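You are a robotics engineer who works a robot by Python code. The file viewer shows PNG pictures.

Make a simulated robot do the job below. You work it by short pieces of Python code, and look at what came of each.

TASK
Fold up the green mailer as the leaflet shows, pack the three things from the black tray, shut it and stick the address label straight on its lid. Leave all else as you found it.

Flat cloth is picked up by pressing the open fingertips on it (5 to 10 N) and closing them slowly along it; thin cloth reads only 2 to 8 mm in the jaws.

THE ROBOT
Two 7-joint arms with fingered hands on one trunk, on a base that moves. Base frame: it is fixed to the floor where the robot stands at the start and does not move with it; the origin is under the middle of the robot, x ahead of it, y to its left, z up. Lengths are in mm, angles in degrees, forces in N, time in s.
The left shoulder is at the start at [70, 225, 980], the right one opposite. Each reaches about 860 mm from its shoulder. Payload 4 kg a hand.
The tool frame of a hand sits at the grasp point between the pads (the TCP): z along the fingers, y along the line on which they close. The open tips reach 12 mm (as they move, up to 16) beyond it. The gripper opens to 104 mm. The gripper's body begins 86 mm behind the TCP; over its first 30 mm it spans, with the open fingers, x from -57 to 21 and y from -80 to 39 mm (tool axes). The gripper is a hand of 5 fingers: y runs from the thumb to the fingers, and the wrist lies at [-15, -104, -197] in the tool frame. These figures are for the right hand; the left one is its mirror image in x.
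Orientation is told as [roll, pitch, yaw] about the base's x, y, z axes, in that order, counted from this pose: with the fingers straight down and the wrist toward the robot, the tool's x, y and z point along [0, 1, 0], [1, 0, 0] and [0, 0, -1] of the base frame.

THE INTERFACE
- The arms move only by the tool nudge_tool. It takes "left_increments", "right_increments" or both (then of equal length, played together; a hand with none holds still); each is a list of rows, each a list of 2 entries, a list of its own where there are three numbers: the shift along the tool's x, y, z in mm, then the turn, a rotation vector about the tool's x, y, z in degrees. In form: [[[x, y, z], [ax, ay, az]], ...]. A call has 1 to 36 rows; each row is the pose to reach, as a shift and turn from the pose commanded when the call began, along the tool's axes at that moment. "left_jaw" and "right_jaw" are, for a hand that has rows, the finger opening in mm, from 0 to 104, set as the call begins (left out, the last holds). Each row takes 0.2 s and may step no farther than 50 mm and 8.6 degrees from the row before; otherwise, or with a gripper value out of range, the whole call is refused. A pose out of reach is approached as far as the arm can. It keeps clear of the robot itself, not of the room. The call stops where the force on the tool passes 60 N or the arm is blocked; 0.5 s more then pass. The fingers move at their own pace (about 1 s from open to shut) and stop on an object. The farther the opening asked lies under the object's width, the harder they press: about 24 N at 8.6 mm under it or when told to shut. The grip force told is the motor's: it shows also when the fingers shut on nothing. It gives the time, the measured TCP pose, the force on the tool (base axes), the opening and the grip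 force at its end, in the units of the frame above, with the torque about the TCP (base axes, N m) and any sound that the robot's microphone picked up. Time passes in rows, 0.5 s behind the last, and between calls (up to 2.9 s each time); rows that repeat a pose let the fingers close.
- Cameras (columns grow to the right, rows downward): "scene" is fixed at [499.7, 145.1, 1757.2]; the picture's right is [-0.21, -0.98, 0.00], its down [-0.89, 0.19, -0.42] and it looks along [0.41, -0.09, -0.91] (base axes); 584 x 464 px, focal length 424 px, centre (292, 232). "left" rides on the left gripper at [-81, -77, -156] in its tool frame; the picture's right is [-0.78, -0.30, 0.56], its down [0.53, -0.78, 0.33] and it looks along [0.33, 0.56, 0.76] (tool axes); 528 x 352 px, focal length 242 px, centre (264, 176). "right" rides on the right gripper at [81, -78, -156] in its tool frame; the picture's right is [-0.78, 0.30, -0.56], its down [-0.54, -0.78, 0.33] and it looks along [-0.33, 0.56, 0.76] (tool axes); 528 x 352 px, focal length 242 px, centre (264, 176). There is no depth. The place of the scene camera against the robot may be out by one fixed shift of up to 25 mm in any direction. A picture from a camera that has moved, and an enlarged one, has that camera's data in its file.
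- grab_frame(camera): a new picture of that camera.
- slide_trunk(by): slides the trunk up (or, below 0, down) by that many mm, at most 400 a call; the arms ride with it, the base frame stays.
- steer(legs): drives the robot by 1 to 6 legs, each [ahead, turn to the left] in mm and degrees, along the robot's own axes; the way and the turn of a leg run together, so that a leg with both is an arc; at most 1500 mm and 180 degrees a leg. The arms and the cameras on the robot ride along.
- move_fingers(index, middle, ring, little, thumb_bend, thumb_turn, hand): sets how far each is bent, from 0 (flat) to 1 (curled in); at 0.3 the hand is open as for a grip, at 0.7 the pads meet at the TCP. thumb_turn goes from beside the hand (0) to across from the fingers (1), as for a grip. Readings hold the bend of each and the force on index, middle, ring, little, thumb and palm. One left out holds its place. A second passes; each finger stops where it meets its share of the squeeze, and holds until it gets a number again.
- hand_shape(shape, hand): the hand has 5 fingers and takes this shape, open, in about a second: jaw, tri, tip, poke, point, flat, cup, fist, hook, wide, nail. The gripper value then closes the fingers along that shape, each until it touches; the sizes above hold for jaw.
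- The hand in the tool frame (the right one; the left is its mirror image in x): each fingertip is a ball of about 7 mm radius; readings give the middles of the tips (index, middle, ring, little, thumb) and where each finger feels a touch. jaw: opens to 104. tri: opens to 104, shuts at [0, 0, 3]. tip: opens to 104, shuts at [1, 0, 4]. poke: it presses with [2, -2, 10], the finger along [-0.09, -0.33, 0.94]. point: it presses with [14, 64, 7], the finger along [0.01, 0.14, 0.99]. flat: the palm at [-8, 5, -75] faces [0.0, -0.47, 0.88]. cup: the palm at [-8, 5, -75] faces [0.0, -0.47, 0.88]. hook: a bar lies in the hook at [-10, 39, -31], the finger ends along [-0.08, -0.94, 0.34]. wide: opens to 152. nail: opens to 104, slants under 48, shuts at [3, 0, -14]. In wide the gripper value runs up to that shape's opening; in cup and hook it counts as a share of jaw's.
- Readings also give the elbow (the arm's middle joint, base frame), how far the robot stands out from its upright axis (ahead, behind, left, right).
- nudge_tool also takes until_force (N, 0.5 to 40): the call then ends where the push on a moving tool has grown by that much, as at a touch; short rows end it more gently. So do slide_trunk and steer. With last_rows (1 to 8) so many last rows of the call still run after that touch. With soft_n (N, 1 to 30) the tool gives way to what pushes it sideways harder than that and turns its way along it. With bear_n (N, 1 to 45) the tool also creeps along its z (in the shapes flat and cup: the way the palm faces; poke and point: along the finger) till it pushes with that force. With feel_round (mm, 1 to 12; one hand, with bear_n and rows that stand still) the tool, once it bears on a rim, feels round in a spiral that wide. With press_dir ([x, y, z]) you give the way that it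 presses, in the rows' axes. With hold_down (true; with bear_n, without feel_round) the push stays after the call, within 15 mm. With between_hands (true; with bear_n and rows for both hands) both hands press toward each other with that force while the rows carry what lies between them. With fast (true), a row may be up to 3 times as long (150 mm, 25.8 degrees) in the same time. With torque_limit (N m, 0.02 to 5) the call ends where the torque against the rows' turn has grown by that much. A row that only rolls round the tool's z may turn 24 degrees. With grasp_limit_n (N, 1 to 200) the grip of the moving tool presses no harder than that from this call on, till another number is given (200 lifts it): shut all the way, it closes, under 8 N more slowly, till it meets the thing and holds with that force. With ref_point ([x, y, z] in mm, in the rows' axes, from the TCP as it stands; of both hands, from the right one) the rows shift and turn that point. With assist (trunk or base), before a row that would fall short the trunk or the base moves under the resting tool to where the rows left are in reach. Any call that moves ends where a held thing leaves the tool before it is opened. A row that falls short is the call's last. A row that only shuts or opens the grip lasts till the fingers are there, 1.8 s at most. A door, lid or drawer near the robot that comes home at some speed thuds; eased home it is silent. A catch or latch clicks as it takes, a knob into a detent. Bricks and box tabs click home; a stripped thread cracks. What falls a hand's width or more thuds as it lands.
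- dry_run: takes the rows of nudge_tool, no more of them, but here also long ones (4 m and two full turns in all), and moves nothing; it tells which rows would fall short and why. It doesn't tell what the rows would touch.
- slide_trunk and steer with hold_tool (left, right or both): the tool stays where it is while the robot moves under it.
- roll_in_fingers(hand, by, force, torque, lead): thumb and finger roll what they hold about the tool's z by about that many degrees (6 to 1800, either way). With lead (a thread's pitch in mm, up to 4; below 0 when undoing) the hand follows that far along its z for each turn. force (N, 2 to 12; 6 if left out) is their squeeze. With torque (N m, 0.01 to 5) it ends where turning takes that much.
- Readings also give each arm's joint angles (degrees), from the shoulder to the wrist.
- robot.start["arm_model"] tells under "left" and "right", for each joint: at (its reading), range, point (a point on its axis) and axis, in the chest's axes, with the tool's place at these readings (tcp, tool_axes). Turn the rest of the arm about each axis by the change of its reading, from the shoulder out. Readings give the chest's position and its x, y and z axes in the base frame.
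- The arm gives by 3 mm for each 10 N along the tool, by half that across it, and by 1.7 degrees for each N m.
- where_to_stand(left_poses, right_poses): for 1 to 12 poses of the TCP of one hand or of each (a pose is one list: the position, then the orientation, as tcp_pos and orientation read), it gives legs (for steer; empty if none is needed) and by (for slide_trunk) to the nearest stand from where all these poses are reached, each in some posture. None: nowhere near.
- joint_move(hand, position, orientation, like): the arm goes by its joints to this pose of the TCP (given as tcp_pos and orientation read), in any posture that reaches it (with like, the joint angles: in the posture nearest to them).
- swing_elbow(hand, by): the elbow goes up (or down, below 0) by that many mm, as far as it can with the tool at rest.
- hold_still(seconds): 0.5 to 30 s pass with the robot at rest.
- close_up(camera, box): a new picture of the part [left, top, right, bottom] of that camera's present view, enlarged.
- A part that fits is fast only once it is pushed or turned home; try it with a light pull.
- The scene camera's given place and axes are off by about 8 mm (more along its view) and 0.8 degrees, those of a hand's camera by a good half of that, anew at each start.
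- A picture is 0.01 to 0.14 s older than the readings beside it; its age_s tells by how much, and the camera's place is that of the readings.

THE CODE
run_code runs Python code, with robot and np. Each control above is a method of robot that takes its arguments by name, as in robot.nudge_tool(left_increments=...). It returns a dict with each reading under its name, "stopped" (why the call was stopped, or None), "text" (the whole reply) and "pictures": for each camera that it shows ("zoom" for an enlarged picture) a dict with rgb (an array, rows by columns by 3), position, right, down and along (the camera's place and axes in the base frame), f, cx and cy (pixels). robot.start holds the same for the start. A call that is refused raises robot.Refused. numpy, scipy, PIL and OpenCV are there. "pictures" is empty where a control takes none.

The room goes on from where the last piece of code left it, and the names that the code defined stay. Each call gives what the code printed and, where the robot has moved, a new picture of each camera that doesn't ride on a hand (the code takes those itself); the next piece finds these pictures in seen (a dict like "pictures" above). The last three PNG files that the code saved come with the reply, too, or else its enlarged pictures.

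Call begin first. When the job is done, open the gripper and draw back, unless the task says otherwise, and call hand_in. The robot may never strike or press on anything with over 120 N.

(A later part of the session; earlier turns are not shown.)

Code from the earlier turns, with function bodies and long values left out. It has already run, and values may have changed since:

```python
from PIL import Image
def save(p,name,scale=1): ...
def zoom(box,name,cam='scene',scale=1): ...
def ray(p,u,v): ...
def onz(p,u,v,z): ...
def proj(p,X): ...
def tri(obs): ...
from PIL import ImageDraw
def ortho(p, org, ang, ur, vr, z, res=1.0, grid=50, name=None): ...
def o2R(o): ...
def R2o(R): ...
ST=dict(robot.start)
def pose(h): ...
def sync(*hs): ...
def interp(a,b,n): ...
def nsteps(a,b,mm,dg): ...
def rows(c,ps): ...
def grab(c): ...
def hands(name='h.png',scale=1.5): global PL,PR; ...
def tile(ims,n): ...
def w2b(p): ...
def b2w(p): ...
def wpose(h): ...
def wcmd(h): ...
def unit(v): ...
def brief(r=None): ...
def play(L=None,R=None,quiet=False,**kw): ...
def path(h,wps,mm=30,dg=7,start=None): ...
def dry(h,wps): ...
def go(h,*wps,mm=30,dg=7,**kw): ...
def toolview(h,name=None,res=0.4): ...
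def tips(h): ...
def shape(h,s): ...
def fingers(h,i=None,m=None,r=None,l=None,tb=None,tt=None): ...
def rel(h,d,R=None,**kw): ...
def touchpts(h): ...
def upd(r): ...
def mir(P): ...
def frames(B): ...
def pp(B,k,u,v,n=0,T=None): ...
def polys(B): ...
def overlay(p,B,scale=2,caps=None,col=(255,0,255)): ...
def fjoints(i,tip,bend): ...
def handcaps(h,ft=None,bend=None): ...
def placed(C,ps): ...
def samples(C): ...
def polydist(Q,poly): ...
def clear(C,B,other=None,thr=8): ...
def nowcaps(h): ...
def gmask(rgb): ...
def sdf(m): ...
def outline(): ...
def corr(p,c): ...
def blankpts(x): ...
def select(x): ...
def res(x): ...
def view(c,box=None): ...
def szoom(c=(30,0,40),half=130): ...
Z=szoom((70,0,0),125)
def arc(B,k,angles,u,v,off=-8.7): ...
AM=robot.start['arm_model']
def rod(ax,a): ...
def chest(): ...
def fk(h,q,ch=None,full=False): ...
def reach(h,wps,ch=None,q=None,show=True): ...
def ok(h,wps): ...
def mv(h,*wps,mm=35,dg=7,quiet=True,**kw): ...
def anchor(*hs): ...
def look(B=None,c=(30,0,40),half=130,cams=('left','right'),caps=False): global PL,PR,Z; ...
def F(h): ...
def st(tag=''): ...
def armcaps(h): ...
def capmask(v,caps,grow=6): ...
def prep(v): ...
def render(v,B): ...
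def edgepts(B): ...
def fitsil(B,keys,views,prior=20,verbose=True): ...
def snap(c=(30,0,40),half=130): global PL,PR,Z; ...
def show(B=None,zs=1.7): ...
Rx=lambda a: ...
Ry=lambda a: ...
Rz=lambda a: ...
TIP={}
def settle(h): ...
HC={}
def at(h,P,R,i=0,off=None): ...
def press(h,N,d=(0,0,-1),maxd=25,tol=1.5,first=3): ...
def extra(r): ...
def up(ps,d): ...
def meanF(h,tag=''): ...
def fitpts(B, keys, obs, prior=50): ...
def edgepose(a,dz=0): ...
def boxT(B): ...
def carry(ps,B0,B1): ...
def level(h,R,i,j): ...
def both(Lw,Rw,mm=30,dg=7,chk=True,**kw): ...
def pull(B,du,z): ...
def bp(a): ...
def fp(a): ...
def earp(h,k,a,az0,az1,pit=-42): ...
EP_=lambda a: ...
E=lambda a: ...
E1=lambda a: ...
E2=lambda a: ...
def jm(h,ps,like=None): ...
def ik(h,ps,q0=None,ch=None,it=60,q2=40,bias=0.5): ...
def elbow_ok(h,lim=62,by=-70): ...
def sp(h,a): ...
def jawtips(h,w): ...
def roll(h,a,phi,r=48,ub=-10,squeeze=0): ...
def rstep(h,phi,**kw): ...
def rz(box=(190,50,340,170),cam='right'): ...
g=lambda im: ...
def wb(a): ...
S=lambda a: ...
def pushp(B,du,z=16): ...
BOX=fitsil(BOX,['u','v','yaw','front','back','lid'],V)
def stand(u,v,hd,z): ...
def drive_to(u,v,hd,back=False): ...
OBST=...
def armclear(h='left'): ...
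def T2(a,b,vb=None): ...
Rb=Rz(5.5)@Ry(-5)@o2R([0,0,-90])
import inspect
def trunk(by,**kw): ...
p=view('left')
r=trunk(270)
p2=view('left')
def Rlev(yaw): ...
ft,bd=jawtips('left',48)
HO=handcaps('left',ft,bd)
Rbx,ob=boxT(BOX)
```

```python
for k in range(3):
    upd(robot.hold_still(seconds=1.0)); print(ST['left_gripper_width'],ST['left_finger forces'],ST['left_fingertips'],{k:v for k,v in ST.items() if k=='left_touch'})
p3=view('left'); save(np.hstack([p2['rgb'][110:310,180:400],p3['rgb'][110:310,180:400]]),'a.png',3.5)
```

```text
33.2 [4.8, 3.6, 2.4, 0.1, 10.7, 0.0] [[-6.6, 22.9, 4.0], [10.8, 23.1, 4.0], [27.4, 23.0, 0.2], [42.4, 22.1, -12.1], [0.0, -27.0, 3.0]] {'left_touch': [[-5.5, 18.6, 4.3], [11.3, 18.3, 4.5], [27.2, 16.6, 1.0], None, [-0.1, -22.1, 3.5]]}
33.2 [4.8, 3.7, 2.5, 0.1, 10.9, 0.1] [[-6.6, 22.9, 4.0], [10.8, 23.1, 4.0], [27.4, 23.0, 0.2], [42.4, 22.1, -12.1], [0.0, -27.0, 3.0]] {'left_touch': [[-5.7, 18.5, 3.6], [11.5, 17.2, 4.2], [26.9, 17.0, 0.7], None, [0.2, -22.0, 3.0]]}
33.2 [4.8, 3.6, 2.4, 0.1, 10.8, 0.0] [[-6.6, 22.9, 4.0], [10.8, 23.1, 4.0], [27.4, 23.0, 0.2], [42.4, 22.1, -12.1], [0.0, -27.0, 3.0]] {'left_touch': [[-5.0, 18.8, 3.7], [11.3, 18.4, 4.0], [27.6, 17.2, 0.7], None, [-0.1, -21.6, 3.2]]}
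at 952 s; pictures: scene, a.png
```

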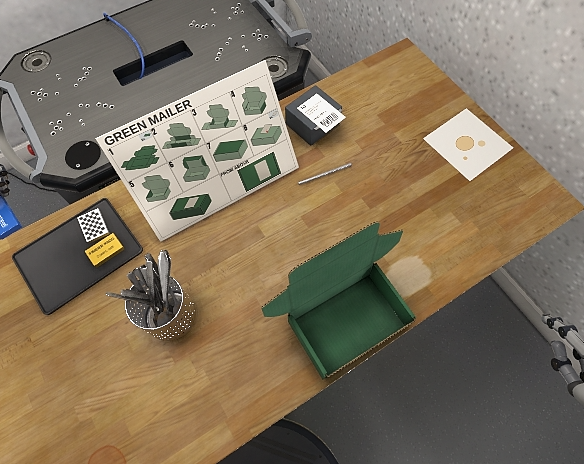

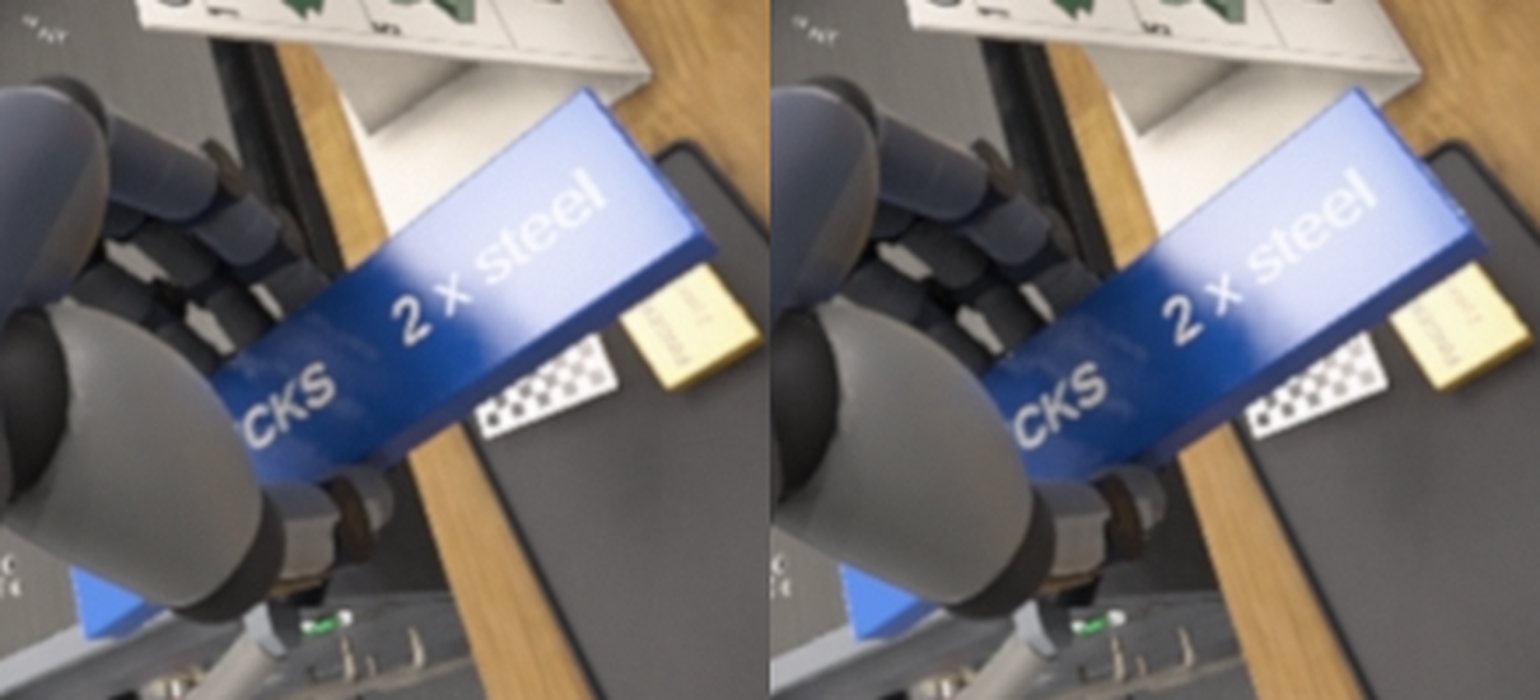

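```python
anchor()
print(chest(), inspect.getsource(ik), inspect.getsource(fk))
Rp=Rbx@Ry(-10)@Rlev(90)
Pp=ob+Rbx@np.array([14,0,19.])
wp=[(np.array([330,500,314.]),Rlev(20)),(np.array([120,380,314.]),Rlev(50)),(np.array([-10,150,314.]),Rlev(80)),(ob+Rbx@[-5,0,250.],Rlev(89)),(ob+Rbx@[0,0,120.],Rp),(Pp,Rp)]
reach('left',wp,q=ST['left_joint angles'])
ok('left',wp)
```

```text
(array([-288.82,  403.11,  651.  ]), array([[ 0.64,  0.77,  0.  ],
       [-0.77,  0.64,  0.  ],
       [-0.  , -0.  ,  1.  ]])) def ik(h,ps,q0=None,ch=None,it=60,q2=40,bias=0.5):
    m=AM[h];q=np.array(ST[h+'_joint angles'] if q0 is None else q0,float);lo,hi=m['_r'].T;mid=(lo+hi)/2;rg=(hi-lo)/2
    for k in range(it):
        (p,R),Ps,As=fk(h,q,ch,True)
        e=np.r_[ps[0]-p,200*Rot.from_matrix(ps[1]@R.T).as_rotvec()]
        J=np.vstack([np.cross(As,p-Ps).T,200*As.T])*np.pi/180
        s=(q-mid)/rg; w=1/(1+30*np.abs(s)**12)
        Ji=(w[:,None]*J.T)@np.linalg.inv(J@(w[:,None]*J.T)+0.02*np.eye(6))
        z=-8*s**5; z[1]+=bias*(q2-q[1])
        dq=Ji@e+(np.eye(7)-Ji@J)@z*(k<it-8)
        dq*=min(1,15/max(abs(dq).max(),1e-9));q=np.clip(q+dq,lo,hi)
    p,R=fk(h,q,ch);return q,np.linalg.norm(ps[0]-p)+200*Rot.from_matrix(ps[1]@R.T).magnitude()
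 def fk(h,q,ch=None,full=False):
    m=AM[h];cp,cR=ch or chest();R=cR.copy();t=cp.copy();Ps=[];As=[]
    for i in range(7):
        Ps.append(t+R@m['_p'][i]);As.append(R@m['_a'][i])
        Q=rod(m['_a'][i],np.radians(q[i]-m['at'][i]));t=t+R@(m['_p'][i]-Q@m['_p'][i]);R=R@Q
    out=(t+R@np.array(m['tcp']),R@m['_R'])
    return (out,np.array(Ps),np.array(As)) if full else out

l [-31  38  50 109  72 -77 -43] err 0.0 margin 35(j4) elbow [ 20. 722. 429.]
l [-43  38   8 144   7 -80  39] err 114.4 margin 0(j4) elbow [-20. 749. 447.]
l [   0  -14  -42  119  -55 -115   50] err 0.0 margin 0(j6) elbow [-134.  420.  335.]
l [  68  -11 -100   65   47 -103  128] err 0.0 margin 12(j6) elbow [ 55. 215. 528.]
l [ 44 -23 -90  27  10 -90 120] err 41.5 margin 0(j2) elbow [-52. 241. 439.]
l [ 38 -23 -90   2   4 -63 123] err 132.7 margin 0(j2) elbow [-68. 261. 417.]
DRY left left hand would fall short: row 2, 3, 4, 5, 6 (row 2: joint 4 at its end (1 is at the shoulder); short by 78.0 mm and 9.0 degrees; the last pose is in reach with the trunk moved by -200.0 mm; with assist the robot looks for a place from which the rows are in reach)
at 953 s; pictures: scene
```

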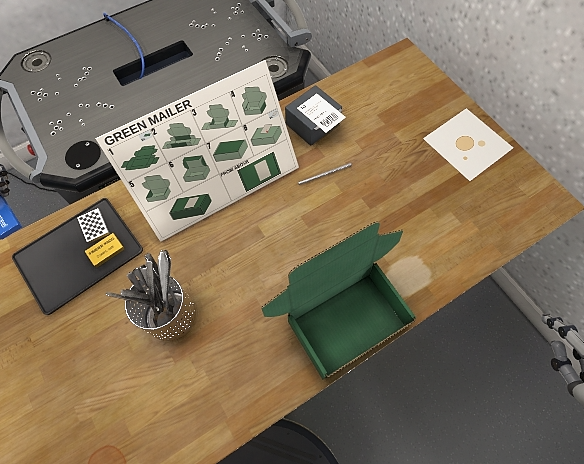

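```python
cands=[]
for cu,cv in[(-400,300),(-480,250),(-450,150),(-500,100),(-420,50),(-480,-50),(-380,-50)]:
  for hd in(-70,-50,-30,0):
    o=[]
    q=np.array([30,35,-45,100,60,-60,0.])
    for cz,w in((650,(ob+Rbx@[-5,0,330.],Rlev(89))),(450,(ob+Rbx@[0,0,130.],Rp)),(450,(Pp,Rp))):
        q,e=ik('left',w,q,(np.array([cu,cv,cz],float),Rz(hd)));lo,hi=AM['left']['_r'].T;mg=np.minimum(q-lo,hi-q)
        o.append((round(e),round(mg.min()),int(mg.argmin()+1),round(q[1])))
    if max(a[0] for a in o)<2: print(cu,cv,hd,o,np.round(q))
print(AM['left']['_r'].T)
```

```text
-400 300 -70 [(0, 15, 6, 39), (0, 10, 6, 32), (0, 11, 6, 34)] [  73.   34. -117.  105.   46. -104.  152.]
-400 300 -50 [(0, 0, 6, -15), (0, 2, 6, -12), (0, 10, 6, -2)] [  19.   -2.  -42.   88.  -37. -105.   79.]
-400 300 -30 [(0, 14, 6, -8), (0, 9, 6, -11), (0, 13, 2, -10)] [  53.  -10.  -92.   67.   12. -102.  108.]
-480 250 -70 [(0, 16, 6, 59), (0, 10, 6, 51), (0, 14, 6, 51)] [  67.   51. -111.  111.   34. -101.  143.]
-480 250 -50 [(0, 20, 6, 30), (0, 15, 6, 24), (0, 17, 6, 25)] [  70.   25. -111.   95.   34.  -98.  132.]
-480 250 -30 [(0, 20, 6, 5), (0, 16, 6, 1), (0, 19, 6, 3)] [ 59.   3. -95.  75.  17. -96. 108.]
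-450 150 -70 [(0, 1, 4, 69), (0, 1, 4, 58), (0, 7, 6, 59)] [  57.   59. -112.  126.   25. -108.  151.]
-450 150 -50 [(0, 15, 4, 39), (0, 10, 6, 31), (0, 11, 6, 34)] [  70.   34. -119.  115.   31. -104.  144.]
-450 150 -30 [(0, 3, 6, -9), (0, 8, 6, -6), (0, 16, 6, 7)] [ 17.   7. -52. 100. -30. -99.  72.]
-450 150 0 [(0, 10, 2, -13), (0, 10, 2, -13), (0, 10, 2, -13)] [ 43. -13. -90.  75.  -4. -91.  86.]
-500 100 -50 [(0, 11, 4, 56), (0, 10, 6, 49), (0, 14, 6, 50)] [  62.   50. -110.  118.   19. -101.  133.]
-500 100 -30 [(0, 21, 6, 29), (0, 16, 6, 24), (0, 17, 6, 28)] [  61.   28. -104.  104.   17.  -98.  117.]
-500 100 0 [(0, 19, 2, -4), (0, 17, 6, -4), (0, 19, 2, -4)] [ 48.  -4. -89.  78.   1. -86.  85.]
-420 50 -30 [(0, 6, 6, -7), (0, 11, 4, -1), (0, 19, 6, 16)] [ -1.  16. -45. 118. -36. -96.  67.]
-420 50 0 [(0, 4, 6, -8), (0, 10, 6, -5), (0, 20, 6, 4)] [ 30.   4. -80.  99. -17. -95.  76.]
-480 -50 -30 [(0, 4, 4, 57), (0, 3, 4, 52), (0, 19, 4, 53)] [ 33.  53. -82. 125.  -4. -95. 105.]
-480 -50 0 [(0, 24, 6, 22), (0, 20, 6, 21), (0, 29, 6, 22)] [ 42.  22. -85. 105.  -3. -86.  82.]
-380 -50 0 [(0, 8, 6, -4), (0, 11, 4, 4), (0, 24, 6, 20)] [ 14.  20. -70. 118. -26. -91.  67.]
[[ -66.  -23. -147.    2. -164. -115. -172.]
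 [ 170.  147.  147.  144.  164.  115.  172.]]
at 953 s; pictures: none, as the robot has not moved
```

```python
cp,cR=chest()
Pc=cp+cR@[500,110,0];Pc[2]=335
wp=[(np.array([400,400,330.]),Rlev(15)),(np.array([260,230,335.]),Rlev(30)),(Pc,Rlev(40))]
print(Pc)
reach('left',wp,q=ST['left_joint angles'])
r=mv('left',*wp,mm=22,dg=4); brief(r); print(ST.get('left_touch'))
elbow_ok('left'); armclear('left')
save(view('left'),'a.png',1.5)
```

```text
[116.96  90.94 335.  ]
l [ -3  44  30  96  64 -82 -42] err 0.0 margin 33(j6) elbow [115. 642. 422.]
l [  8  42  -7 121  34 -81  14] err 0.0 margin 23(j4) elbow [132. 596. 411.]
l [ 70  37 -90 118  33 -86  81] err 0.0 margin 26(j4) elbow [235. 416. 556.]
L p=[118.8  91.6 335.8] o=[  5.4   0.  -50.1] F=[ 0.4 -0.7 -1. ] ff=[5.2, 4.3, 1.6, 0.0, 11.2, 0.2] w=33.4 q=[  26   18  -38  118    4 -101   38]
R p=[-264.  -150.8  394.8] o=[  0.5 -20.2 -30.4] F=[0.1 0.5 1.1] ff=[0.0, 0.0, 0.0, 0.1, 0.0, 0.0] w=0.0 q=[-24  50  25 130  60 -52  -2]
[[-6.3, 19.5, 3.9], [11.9, 17.9, 4.8], [26.9, 16.2, 1.9], None, [0.1, -22.1, 2.5]]
elbow [ 97. 432. 377.] []
at 959 s; pictures: scene, a.png
```

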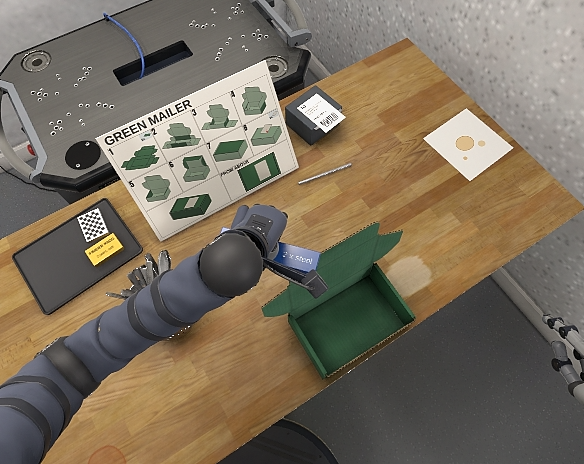

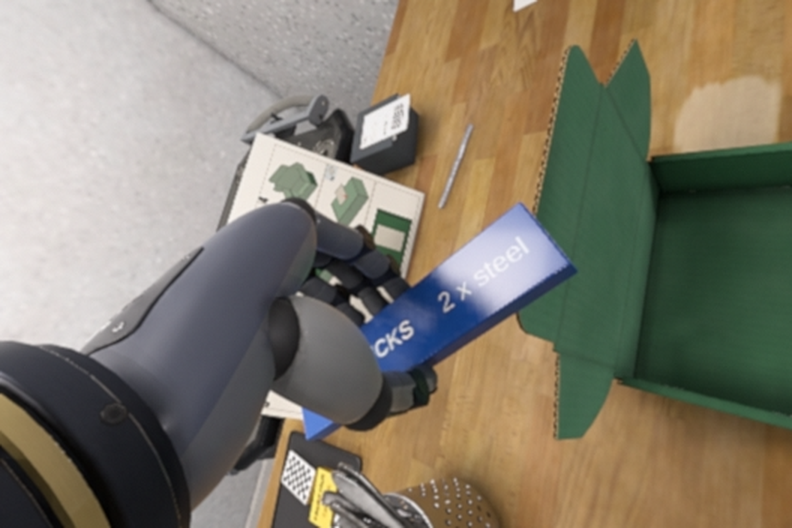

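```python
trunk(25)
r=drive_to(-495,40,-12)
print(ST.get('left_touch'))
save(view('left'),'a.png',1.5)
```

```text
[[  0. -69.]
 [417.   0.]
 [  0. 107.]]
L p=[ 16.8  51.  360.8] o=[  5.1   0.1 -11.3] F=[ 0.1  0.3 -2.4] ff=[5.3, 4.1, 1.6, 0.0, 10.9, 0.0] w=33.5 q=[  26   18  -38  118    4 -101   38]
R p=[-134.5 -376.4  420.6] o=[  0.2 -20.2   7.9] F=[ 0.8  0.  -0.6] ff=[0.0, 0.1, 0.0, 0.1, 0.0, 0.0] w=0.0 q=[-24  50  24 130  60 -51  -2]
[-496.13   42.93  677.9 ] -11.711393076200007 [562.0, 270.0, 386.0, 559.0]
[[-6.2, 18.7, 4.4], [10.4, 18.3, 3.2], [28.0, 17.2, 1.4], None, [0.1, -21.3, 3.4]]
at 971 s; pictures: scene, a.png
```

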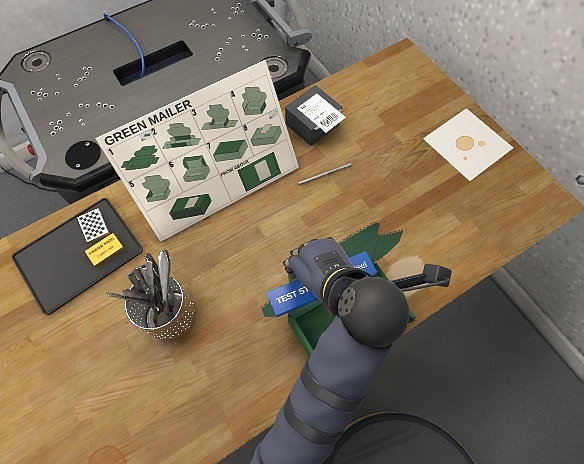

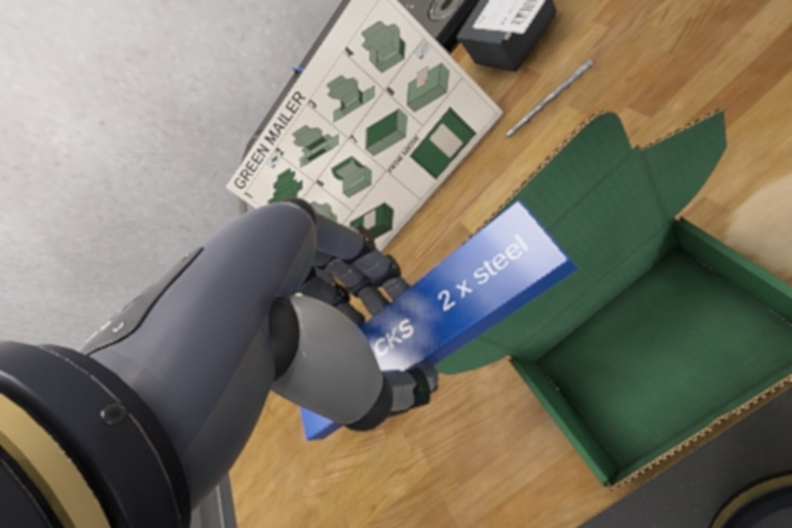

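```python
r=mv('left',(ob+Rbx@[-20,0,355.],Rp),mm=15,dg=3)
print(clear(placed(HO,(ob+Rbx@[-20,0,200.],Rp)),BOX,thr=25))
trunk(-240); brief()
V=snap((-10,-25,60),70); show(BOX)
```

```text
[]
L p=[-38.4 -24.9 114.7] o=[  5.  -10.   -1.4] F=[-0.7 -0.4 -1.7] ff=[5.3, 3.3, 1.7, 0.0, 10.5, 0.0] w=33.7 q=[  23    6  -54  116  -22 -106   54]
R p=[-134.6 -376.4  180.5] o=[  0.4 -20.1   7.9] F=[-0.3  0.7  0.1] ff=[0.0, 0.0, 0.0, 0.0, 0.0, 0.0] w=0.0 q=[-24  50  24 130  60 -51  -2]
at 977 s; pictures: scene, a.png, b.png
```

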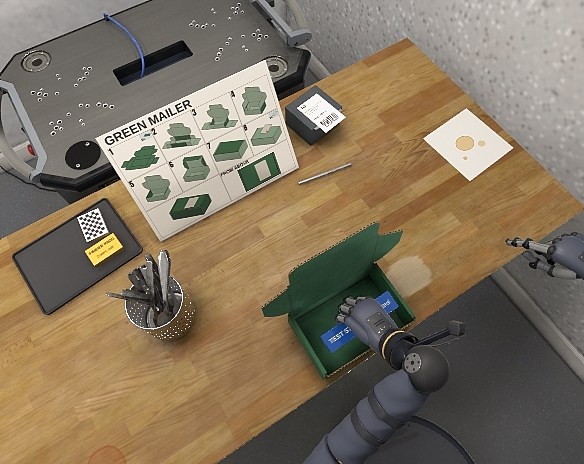

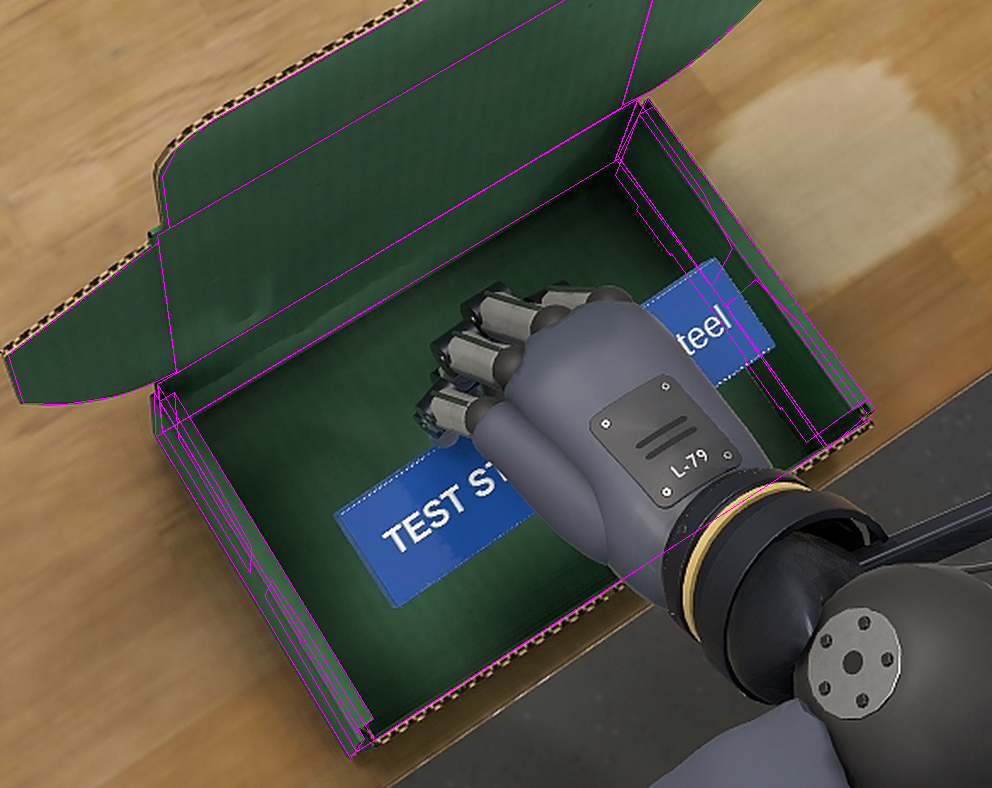

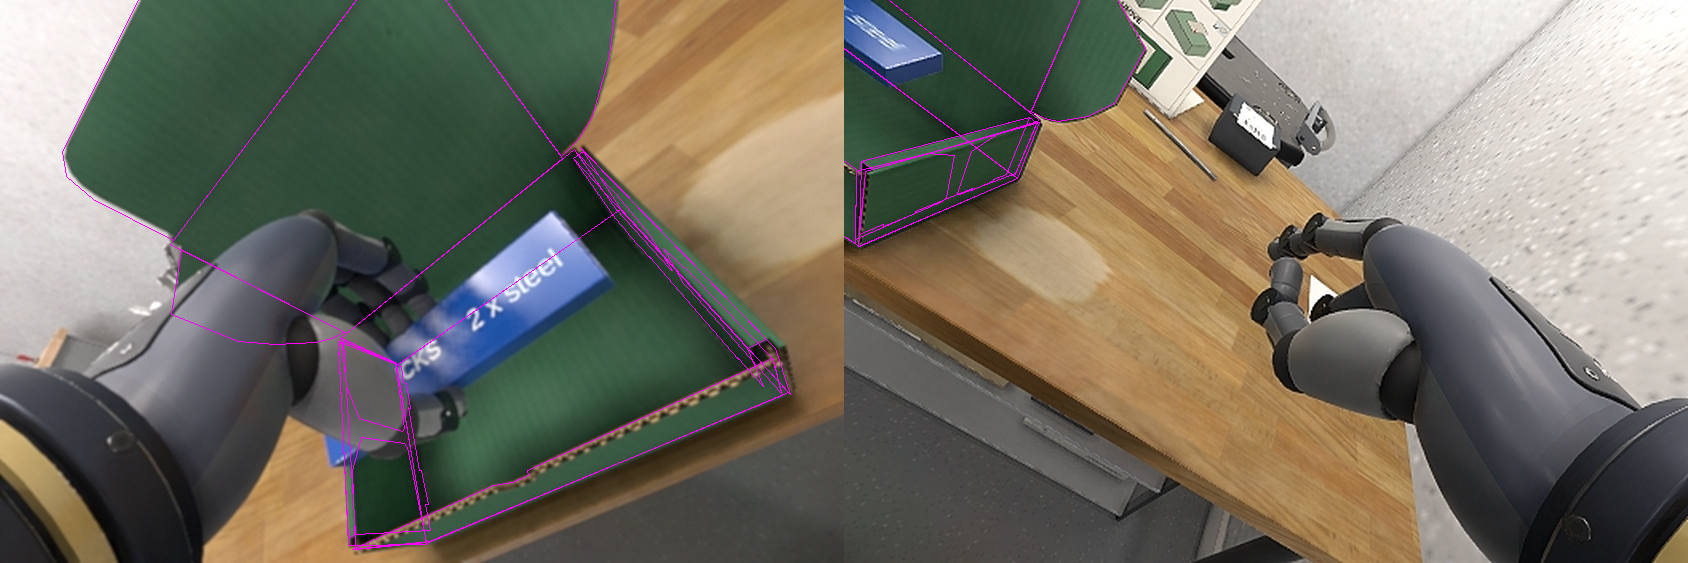

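```python
for (x,y),z in zip([(340,514),(716,258),(775,346),(398,607)],[117,117,110,110]):
    print(np.round(Rbx.T@(b2w(onz(Z,x/1.7,y/1.7,750.5+z))-ob),1))
Rp=Rbx@Ry(-12)@Rlev(90)
r=mv('left',(ob+Rbx@[4,0,100.],Rp),(ob+Rbx@[14,0,34.],Rp),mm=12); st(); brief()
r=go('left',(ob+Rbx@[17,0,15.],Rp),mm=1.5,until_force=2.0); print(tips('left').round(1))
V=snap((-10,-25,60),70); show(BOX)
```

```text
[ -7.7  88.8 117. ]
[ -0.5 -85.7 117. ]
[-38.8 -86.6 110. ]
[-45.4  87.8 110. ]
 | L F [-0.1 -0.3 -1.7] [5.3, 3.2, 1.5, 0.1, 10.5, 0.0] | R F [ 0.7 -0.9  0.1] [0.0, 0.1, 0.0, 0.1, 0.1, 0.0]
L p=[ -2.8 -26.   35.8] o=[  4.9 -11.9  -0.7] F=[-0.1 -0.3 -1.7] ff=[5.3, 3.2, 1.5, 0.1, 10.5, 0.0] w=33.7 q=[ 20   9 -55 103 -24 -90  61]
R p=[-134.5 -376.3  180.6] o=[  0.3 -20.1   7.9] F=[ 0.7 -0.9  0.1] ff=[0.0, 0.1, 0.0, 0.1, 0.1, 0.0] w=0.0 q=[-24  50  24 130  60 -51  -2]
STOPPED: stopped in row 12 (left hand): the force on the tool changed by as much as was asked; the commanded pose now lies on the row's line, as far along as the tool got
L p=[  1.2 -26.3  20.2] o=[  4.9 -11.9  -0.7] F=[-0.6  0.1 -1.4] ff=[4.6, 3.6, 2.1, 0.0, 10.6, 0.0] w=33.8 q=[ 20   9 -54 101 -24 -88  62]
R p=[-134.5 -376.4  180.2] o=[  0.3 -20.2   8. ] F=[ 0.3 -0.1  0.2] ff=[0.0, 0.0, 0.0, 0.0, 0.0, 0.0] w=0.0 q=[-24  50  24 130  60 -51  -2]
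[[ 25.  -32.2  20.6]
 [ 25.  -15.2  21.7]
 [ 22.4   0.   27.4]
 [ 20.1  14.7  40.1]
 [-24.3 -25.9  12.2]]
at 982 s; pictures: scene, a.png, b.png
```

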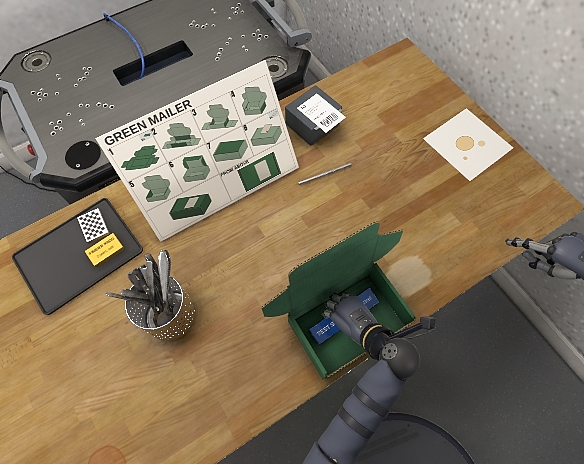

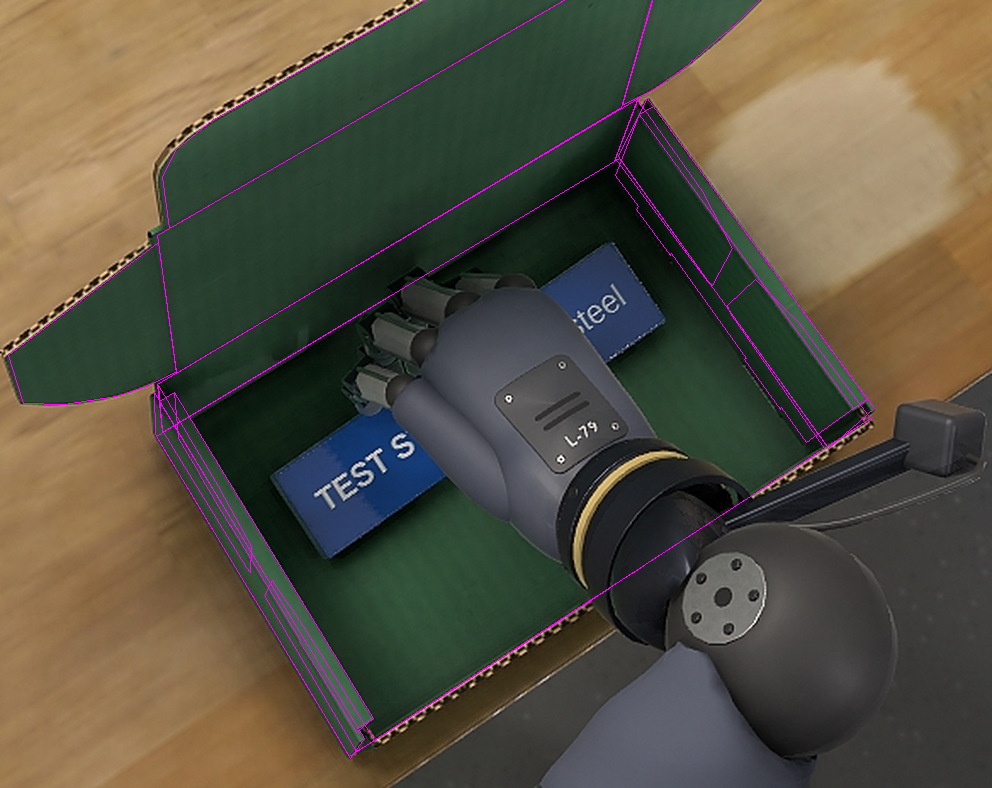

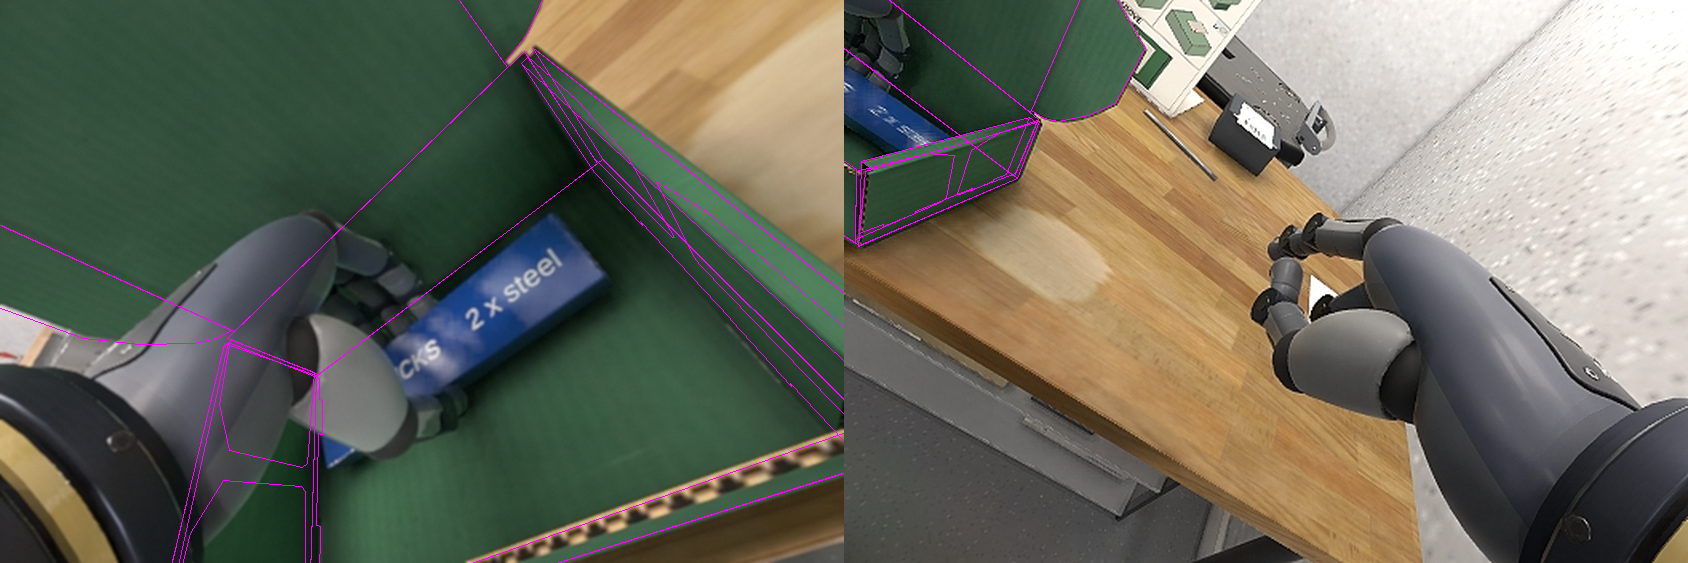

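```python
p0,R0_=wcmd('left')
r=play(L=[(p0+[0,0,-0.7],R0_)]*5,left_jaw=48,quiet=True); st('open'); print(tips('left').round(1))
r=mv('left',(p0+[-8,0,12],R0_),(p0+[-20,0,35],R0_),mm=8)
r=play(L=[wcmd('left')]*5,left_jaw=6,quiet=True); settle('left'); print(TIP['left'])
V=snap((-10,-25,60),70); show(BOX)
Rn=Rbx@Ry(-20)@Rlev(90)
for ub in(-25,-10,10,22):
    print(ub,clear(placed(HC['left'],at('left',ob+Rbx@[ub,0,13.5],Rn,[0,1])),BOX,thr=12))
print([(n,np.round(a),np.round(b)) for n,a,b,_ in placed(HC['left'],at('left',np.array([0,0,13.5]),Rn,[0,1])) if n in('idx3','mid3','th3','idx2')])
```

```text
open | L F [ 1.6 -0.2  4. ] [0.1, 0.1, 0.0, 0.0, 4.1, 0.0] | R F [ 0.2 -0.  -0.3] [0.1, 0.0, 0.1, 0.0, 0.1, 0.0]
[[ 31.3 -31.6  23.7]
 [ 32.  -14.8  25.7]
 [ 32.1   1.3  30.1]
 [ 31.9  16.3  43.7]
 [-30.8 -24.9  11.5]]
[[ -5.9  10.    3.9]
 [ 11.   10.4   3.6]
 [ 26.8   9.4   0.9]
 [ 43.1  12.1 -12.1]
 [ -0.6 -10.4   3. ]]
-25 [('floor', 'th3', -3.6), ('front', 'th2', -9.4), ('table', 'th3', -0.6)]
-10 [('floor', 'th3', -3.6), ('front', 'th1', -13.5), ('table', 'th3', -0.6)]
10 [('floor', 'th3', -3.6), ('front', 'th1', 0.3), ('table', 'th3', -0.6)]
22 [('floor', 'th3', -3.6), ('table', 'th3', -0.6)]
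[('idx2', array([ -1., -12.,  56.]), array([  4., -10.,  30.])), ('idx3', array([  4., -10.,  30.]), array([-0., -8., 13.])), ('mid3', array([ 4.,  7., 33.]), array([ 0.,  8., 14.])), ('th3', array([-39.,  -5.,  23.]), array([-20.,  -3.,   7.]))]
at 988 s; pictures: scene, a.png, b.png
```

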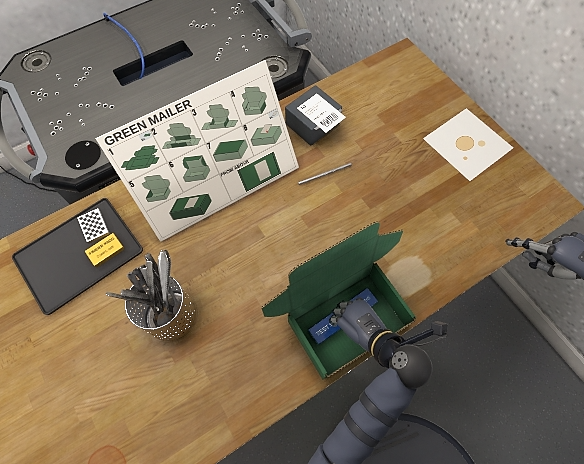

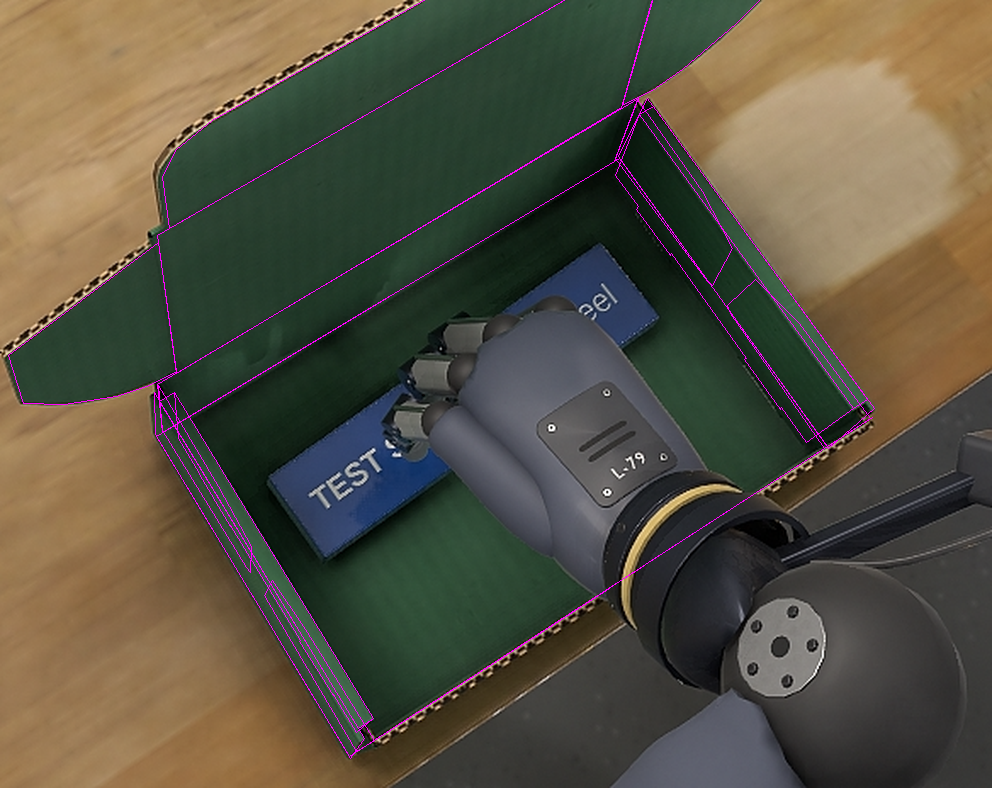

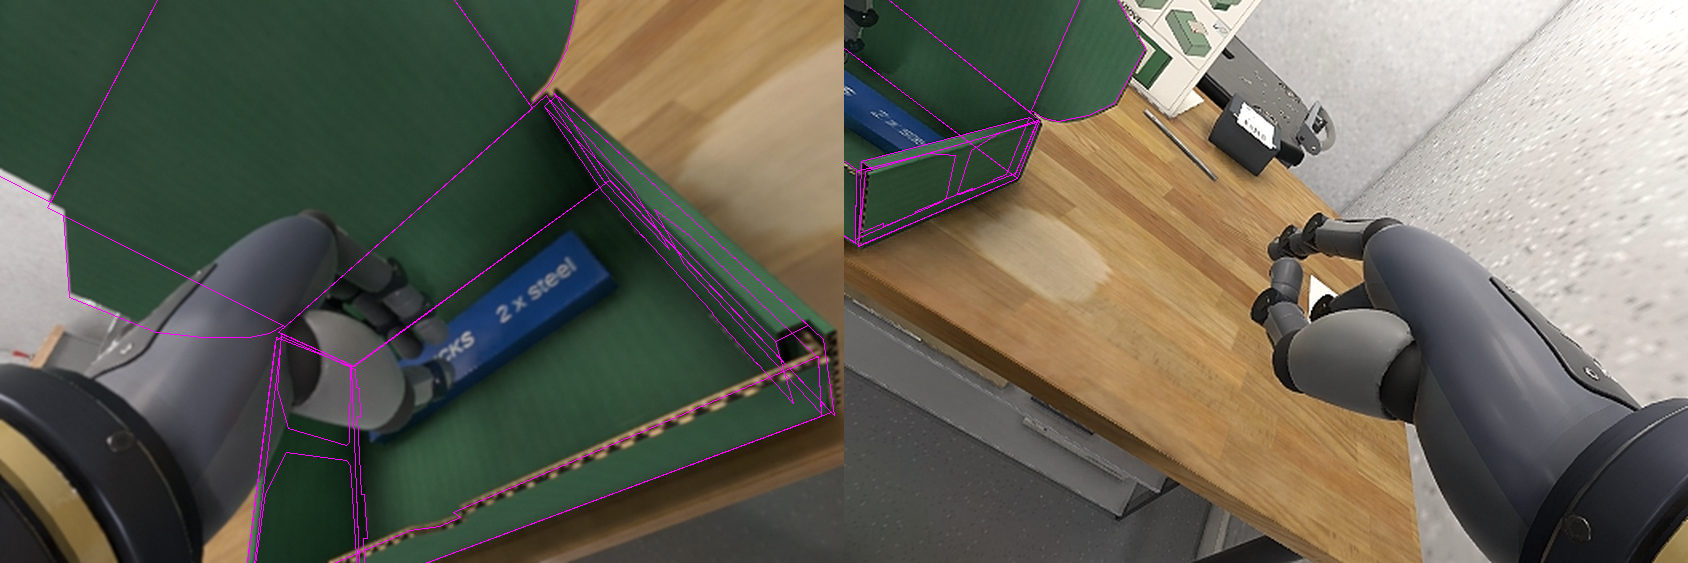

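```python
for (x,y) in [(268,476),(600,243),(660,318),(323,558)]:
    print(np.round(Rbx.T@(b2w(onz(Z,x/1.7,y/1.7,750.5+16))-ob),1))
r=mv('left',(ob+Rbx@[-15,0,120.],Rp),mm=15)
trunk(260)
r=drive_to(-292,404,-50,back=True)
ZT2=szoom((490,400,10),45); save(ZT2,'a.png',1.7)
```

```text
[33.7 89.4 16. ]
[ 44.4 -83.8  16. ]
[  4.7 -86.3  16. ]
[-5.5 87.9 16. ]
   > right hand out of reach, approached as far as the arm can: row 1
[[   0. -108.]
 [-416.    0.]
 [   0.   70.]]
L p=[ 18.1  36.3 375.7] o=[  5.1 -12.2 -42. ] F=[ 0.   0.  -0.1] ff=[0.0, 0.2, 0.0, 0.0, 0.1, 0.1] w=5.4 q=[  23    6  -54  116  -25 -105   53]
R p=[-293.1 -160.5  438.1] o=[  0.4 -20.2 -33.3] F=[-0.1 -0.1  0.8] ff=[0.1, 0.0, 0.0, 0.0, 0.0, 0.0] w=0.0 q=[-24  50  25 130  60 -52  -2]
[-289.37  393.    692.2 ] -52.935497107664794 [514.0, 270.0, 320.0, 559.0]
at 1005 s; pictures: scene, a.png
```

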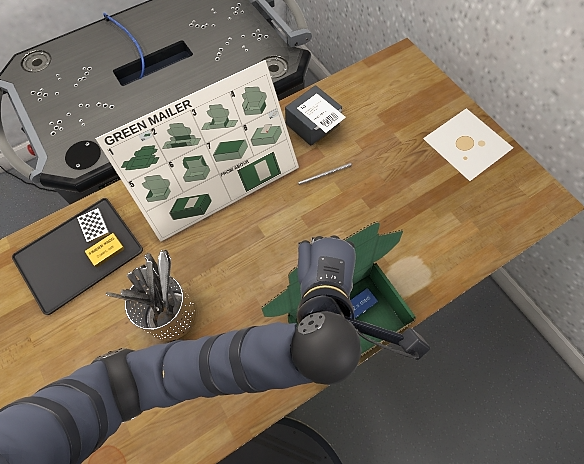

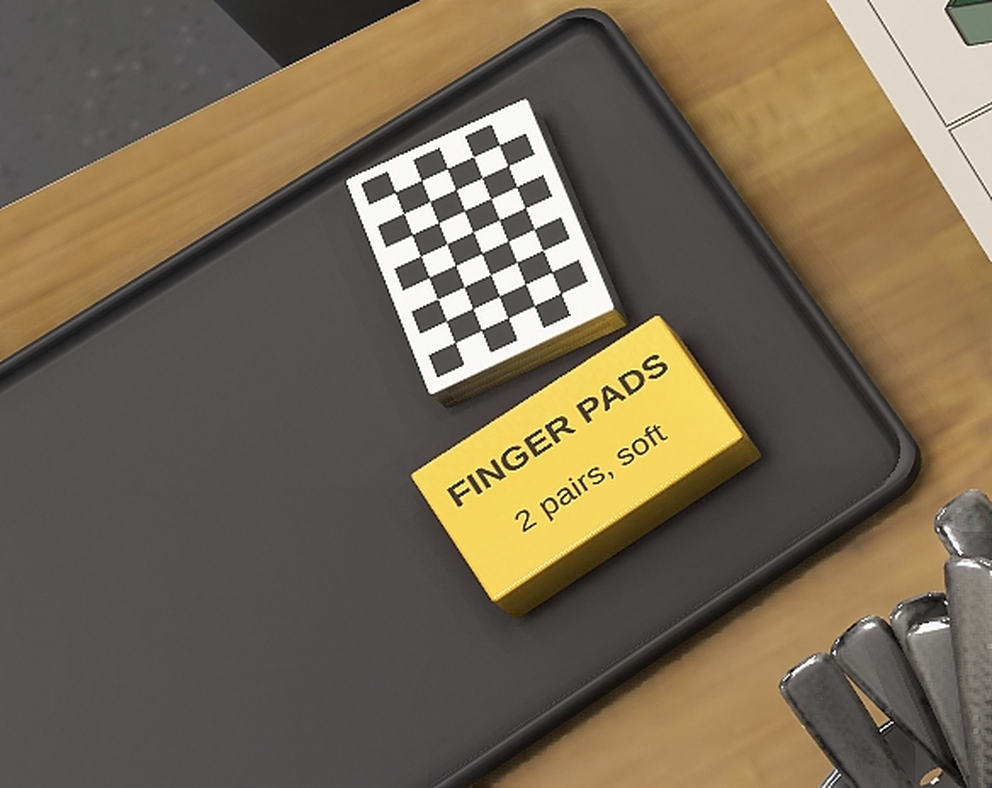

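```python
def hgt(p,top,bot,zb):
    X=onz(p,*bot,750.5+zb); best=min((np.linalg.norm(proj(p,X+[0,0,h])-top),h) for h in np.arange(5,40,0.25)); return best,b2w(X)
s=1.7
print(hgt(ZT2,np.array([742,434])/s,np.array([761,456])/s,3),hgt(ZT2,np.array([498,600])/s,np.array([517,618])/s,3))
print(hgt(ZT2,np.array([613,308])/s,np.array([627,325])/s,3),hgt(ZT2,np.array([433,393])/s,np.array([447,409])/s,3))
YE=np.array([b2w(onz(ZT2,x/s,y/s,750.5+19)) for x,y in[(412,474),(659,316),(742,434),(498,600)]]);CK=np.array([b2w(onz(ZT2,x/s,y/s,750.5+15)) for x,y in[(346,181),(528,99),(613,308),(433,393)]])
for A in(YE,CK):
    d=np.roll(A,-1,0)-A;print(A.round(1),A.mean(0),np.linalg.norm(d,axis=1),np.degrees(np.arctan2(d[:,1],d[:,0])))
print([np.round(b2w(onz(ZT2,x/s,y/s,750.5+3))) for x,y in[(345,205),(560,50),(620,70),(880,450),(860,500)]])
shape('left','tri'); r=play(L=[wcmd('left')]*4,left_jaw=96,quiet=True); settle('left'); print(TIP['left'])
```

```text
((np.float64(0.5027168575025744), np.float64(15.75)), array([437.25, 345.14,   3.  ])) ((np.float64(0.9004272060867654), np.float64(13.5)), array([427.41, 422.86,   3.  ]))
((np.float64(0.7087888147605437), np.float64(11.0)), array([496.88, 362.21,   3.  ])) ((np.float64(1.2669113529780263), np.float64(10.25)), array([499.23, 416.51,   3.  ]))
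[[475.1 428.7  19. ]
 [484.5 350.8  19. ]
 [437.2 344.8  19. ]
 [426.2 421.9  19. ]] [455.74 386.56  19.  ] [78.46 47.66 77.84 49.41] [ -83.15 -172.81   98.14    7.91]
[[577.1 412.9  15. ]
 [574.7 357.4  15. ]
 [496.5 361.7  15. ]
 [498.4 415.6  15. ]] [536.66 386.9   15.  ] [55.52 78.29 53.88 78.68] [-92.5  176.85  87.92  -1.95]
[array([578., 418.,   3.]), array([594., 345.,   3.]), array([578., 332.,   3.]), array([421., 315.,   3.]), array([409., 326.,   3.])]
[[ -8.1  55.7   4.4]
 [  9.   54.4   3.6]
 [ 25.4  -6.6 -55.2]
 [ 37.2  -8.9 -61.8]
 [  0.1 -56.4   2.7]]
at 1008 s; pictures: scene
```

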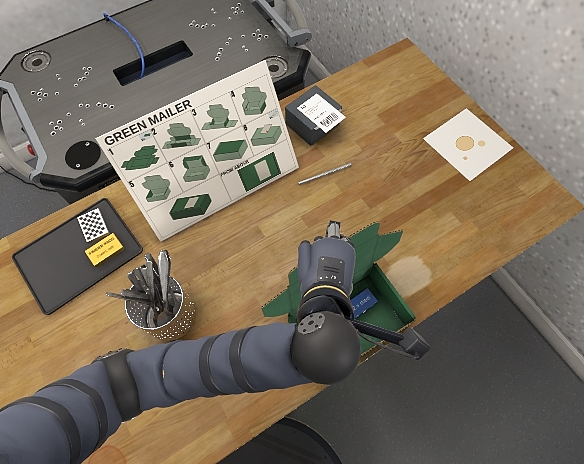

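```python
Ryl=Rz(7.5)@o2R([0,0,-90]); Py=np.array([456,386.5,0.])
wp=[(np.array([260,220,380.]),o2R([0,0,-60])),(Py+[0,0,380],Ryl)]
r=mv('left',*wp,mm=30); brief(); 
def armlow(h,dz):
    C=armcaps(h); C.append(('upper',chest()[0]+chest()[1]@np.array([70,225*(1 if h=='left' else -1),0]),b2w(ST[h+'_elbow']),60))
    C=[(n,a+[0,0,dz],b+[0,0,dz],r_) for n,a,b,r_ in C]; print(h,'elbow',np.round(b2w(ST[h+'_elbow'])+[0,0,dz]),clear(C,BOX,thr=60))
armlow('left',-365); armlow('right',-365)
```

```text
L p=[456.  388.7 381.3] o=[  0.   -0.3 -82.6] F=[ 0.5 -0.1 -0.4] ff=[0.0, 0.0, 0.0, 0.0, 0.0, 0.1] w=96.1 q=[ -2  67  13  73  95 -70 -55]
R p=[-292.3 -160.3  438.2] o=[  0.2 -20.1 -33.3] F=[ 0.  -0.8 -0.7] ff=[0.0, 0.1, 0.0, 0.1, 0.1, 0.0] w=0.0 q=[-24  50  25 130  60 -52  -2]
left elbow [183. 646. 206.] [('table', 'idx3', 5.2), ('obst:leaflet', 'mid1', 57.9)]
right elbow [-672.  101.  136.] []
at 1012 s; pictures: scene
```

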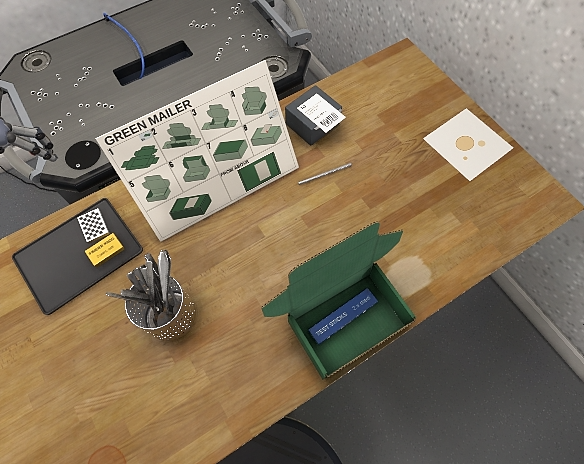

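```python
trunk(-340); r=mv('left',(Py+[0,0,36],Ryl),mm=10); brief(); print(tips('left').round(1))
def chk(A,c):
    p=view('left');z=szoom(c,45);o=[]
    for v,s in((p,2.0),(z,1.5)):
        I=Image.fromarray(v['rgb']).resize((int(v['rgb'].shape[1]*s),int(v['rgb'].shape[0]*s)),Image.LANCZOS);d=ImageDraw.Draw(I)
        q=proj(v,w2b(A))*s;d.line([tuple(a) for a in np.r_[q,q[:1]]],fill=(255,0,255));o.append(np.array(I))
    save(o[0],'a.png');save(o[1],'b.png')
chk(YE,(480,400,20))
```

```text
L p=[455.6 387.3  34.9] o=[  0.1  -0.2 -82.5] F=[ 0.2 -0.2  0.3] ff=[0.0, 0.1, 0.1, 0.0, 0.0, 0.0] w=96.1 q=[ -2  67  12  73  95 -69 -55]
R p=[-292.4 -160.6   98.7] o=[  0.2 -20.2 -33.3] F=[0.1 0.6 0. ] ff=[0.0, 0.0, 0.1, 0.1, 0.1, 0.0] w=0.0 q=[-24  50  25 131  60 -52  -2]
[[454.9 331.   30.7]
 [471.6 334.5  31.5]
 [479.8 397.3  90.1]
 [491.2 401.2  96.7]
 [448.3 443.2  32. ]]
at 1018 s; pictures: scene, a.png, b.png
```

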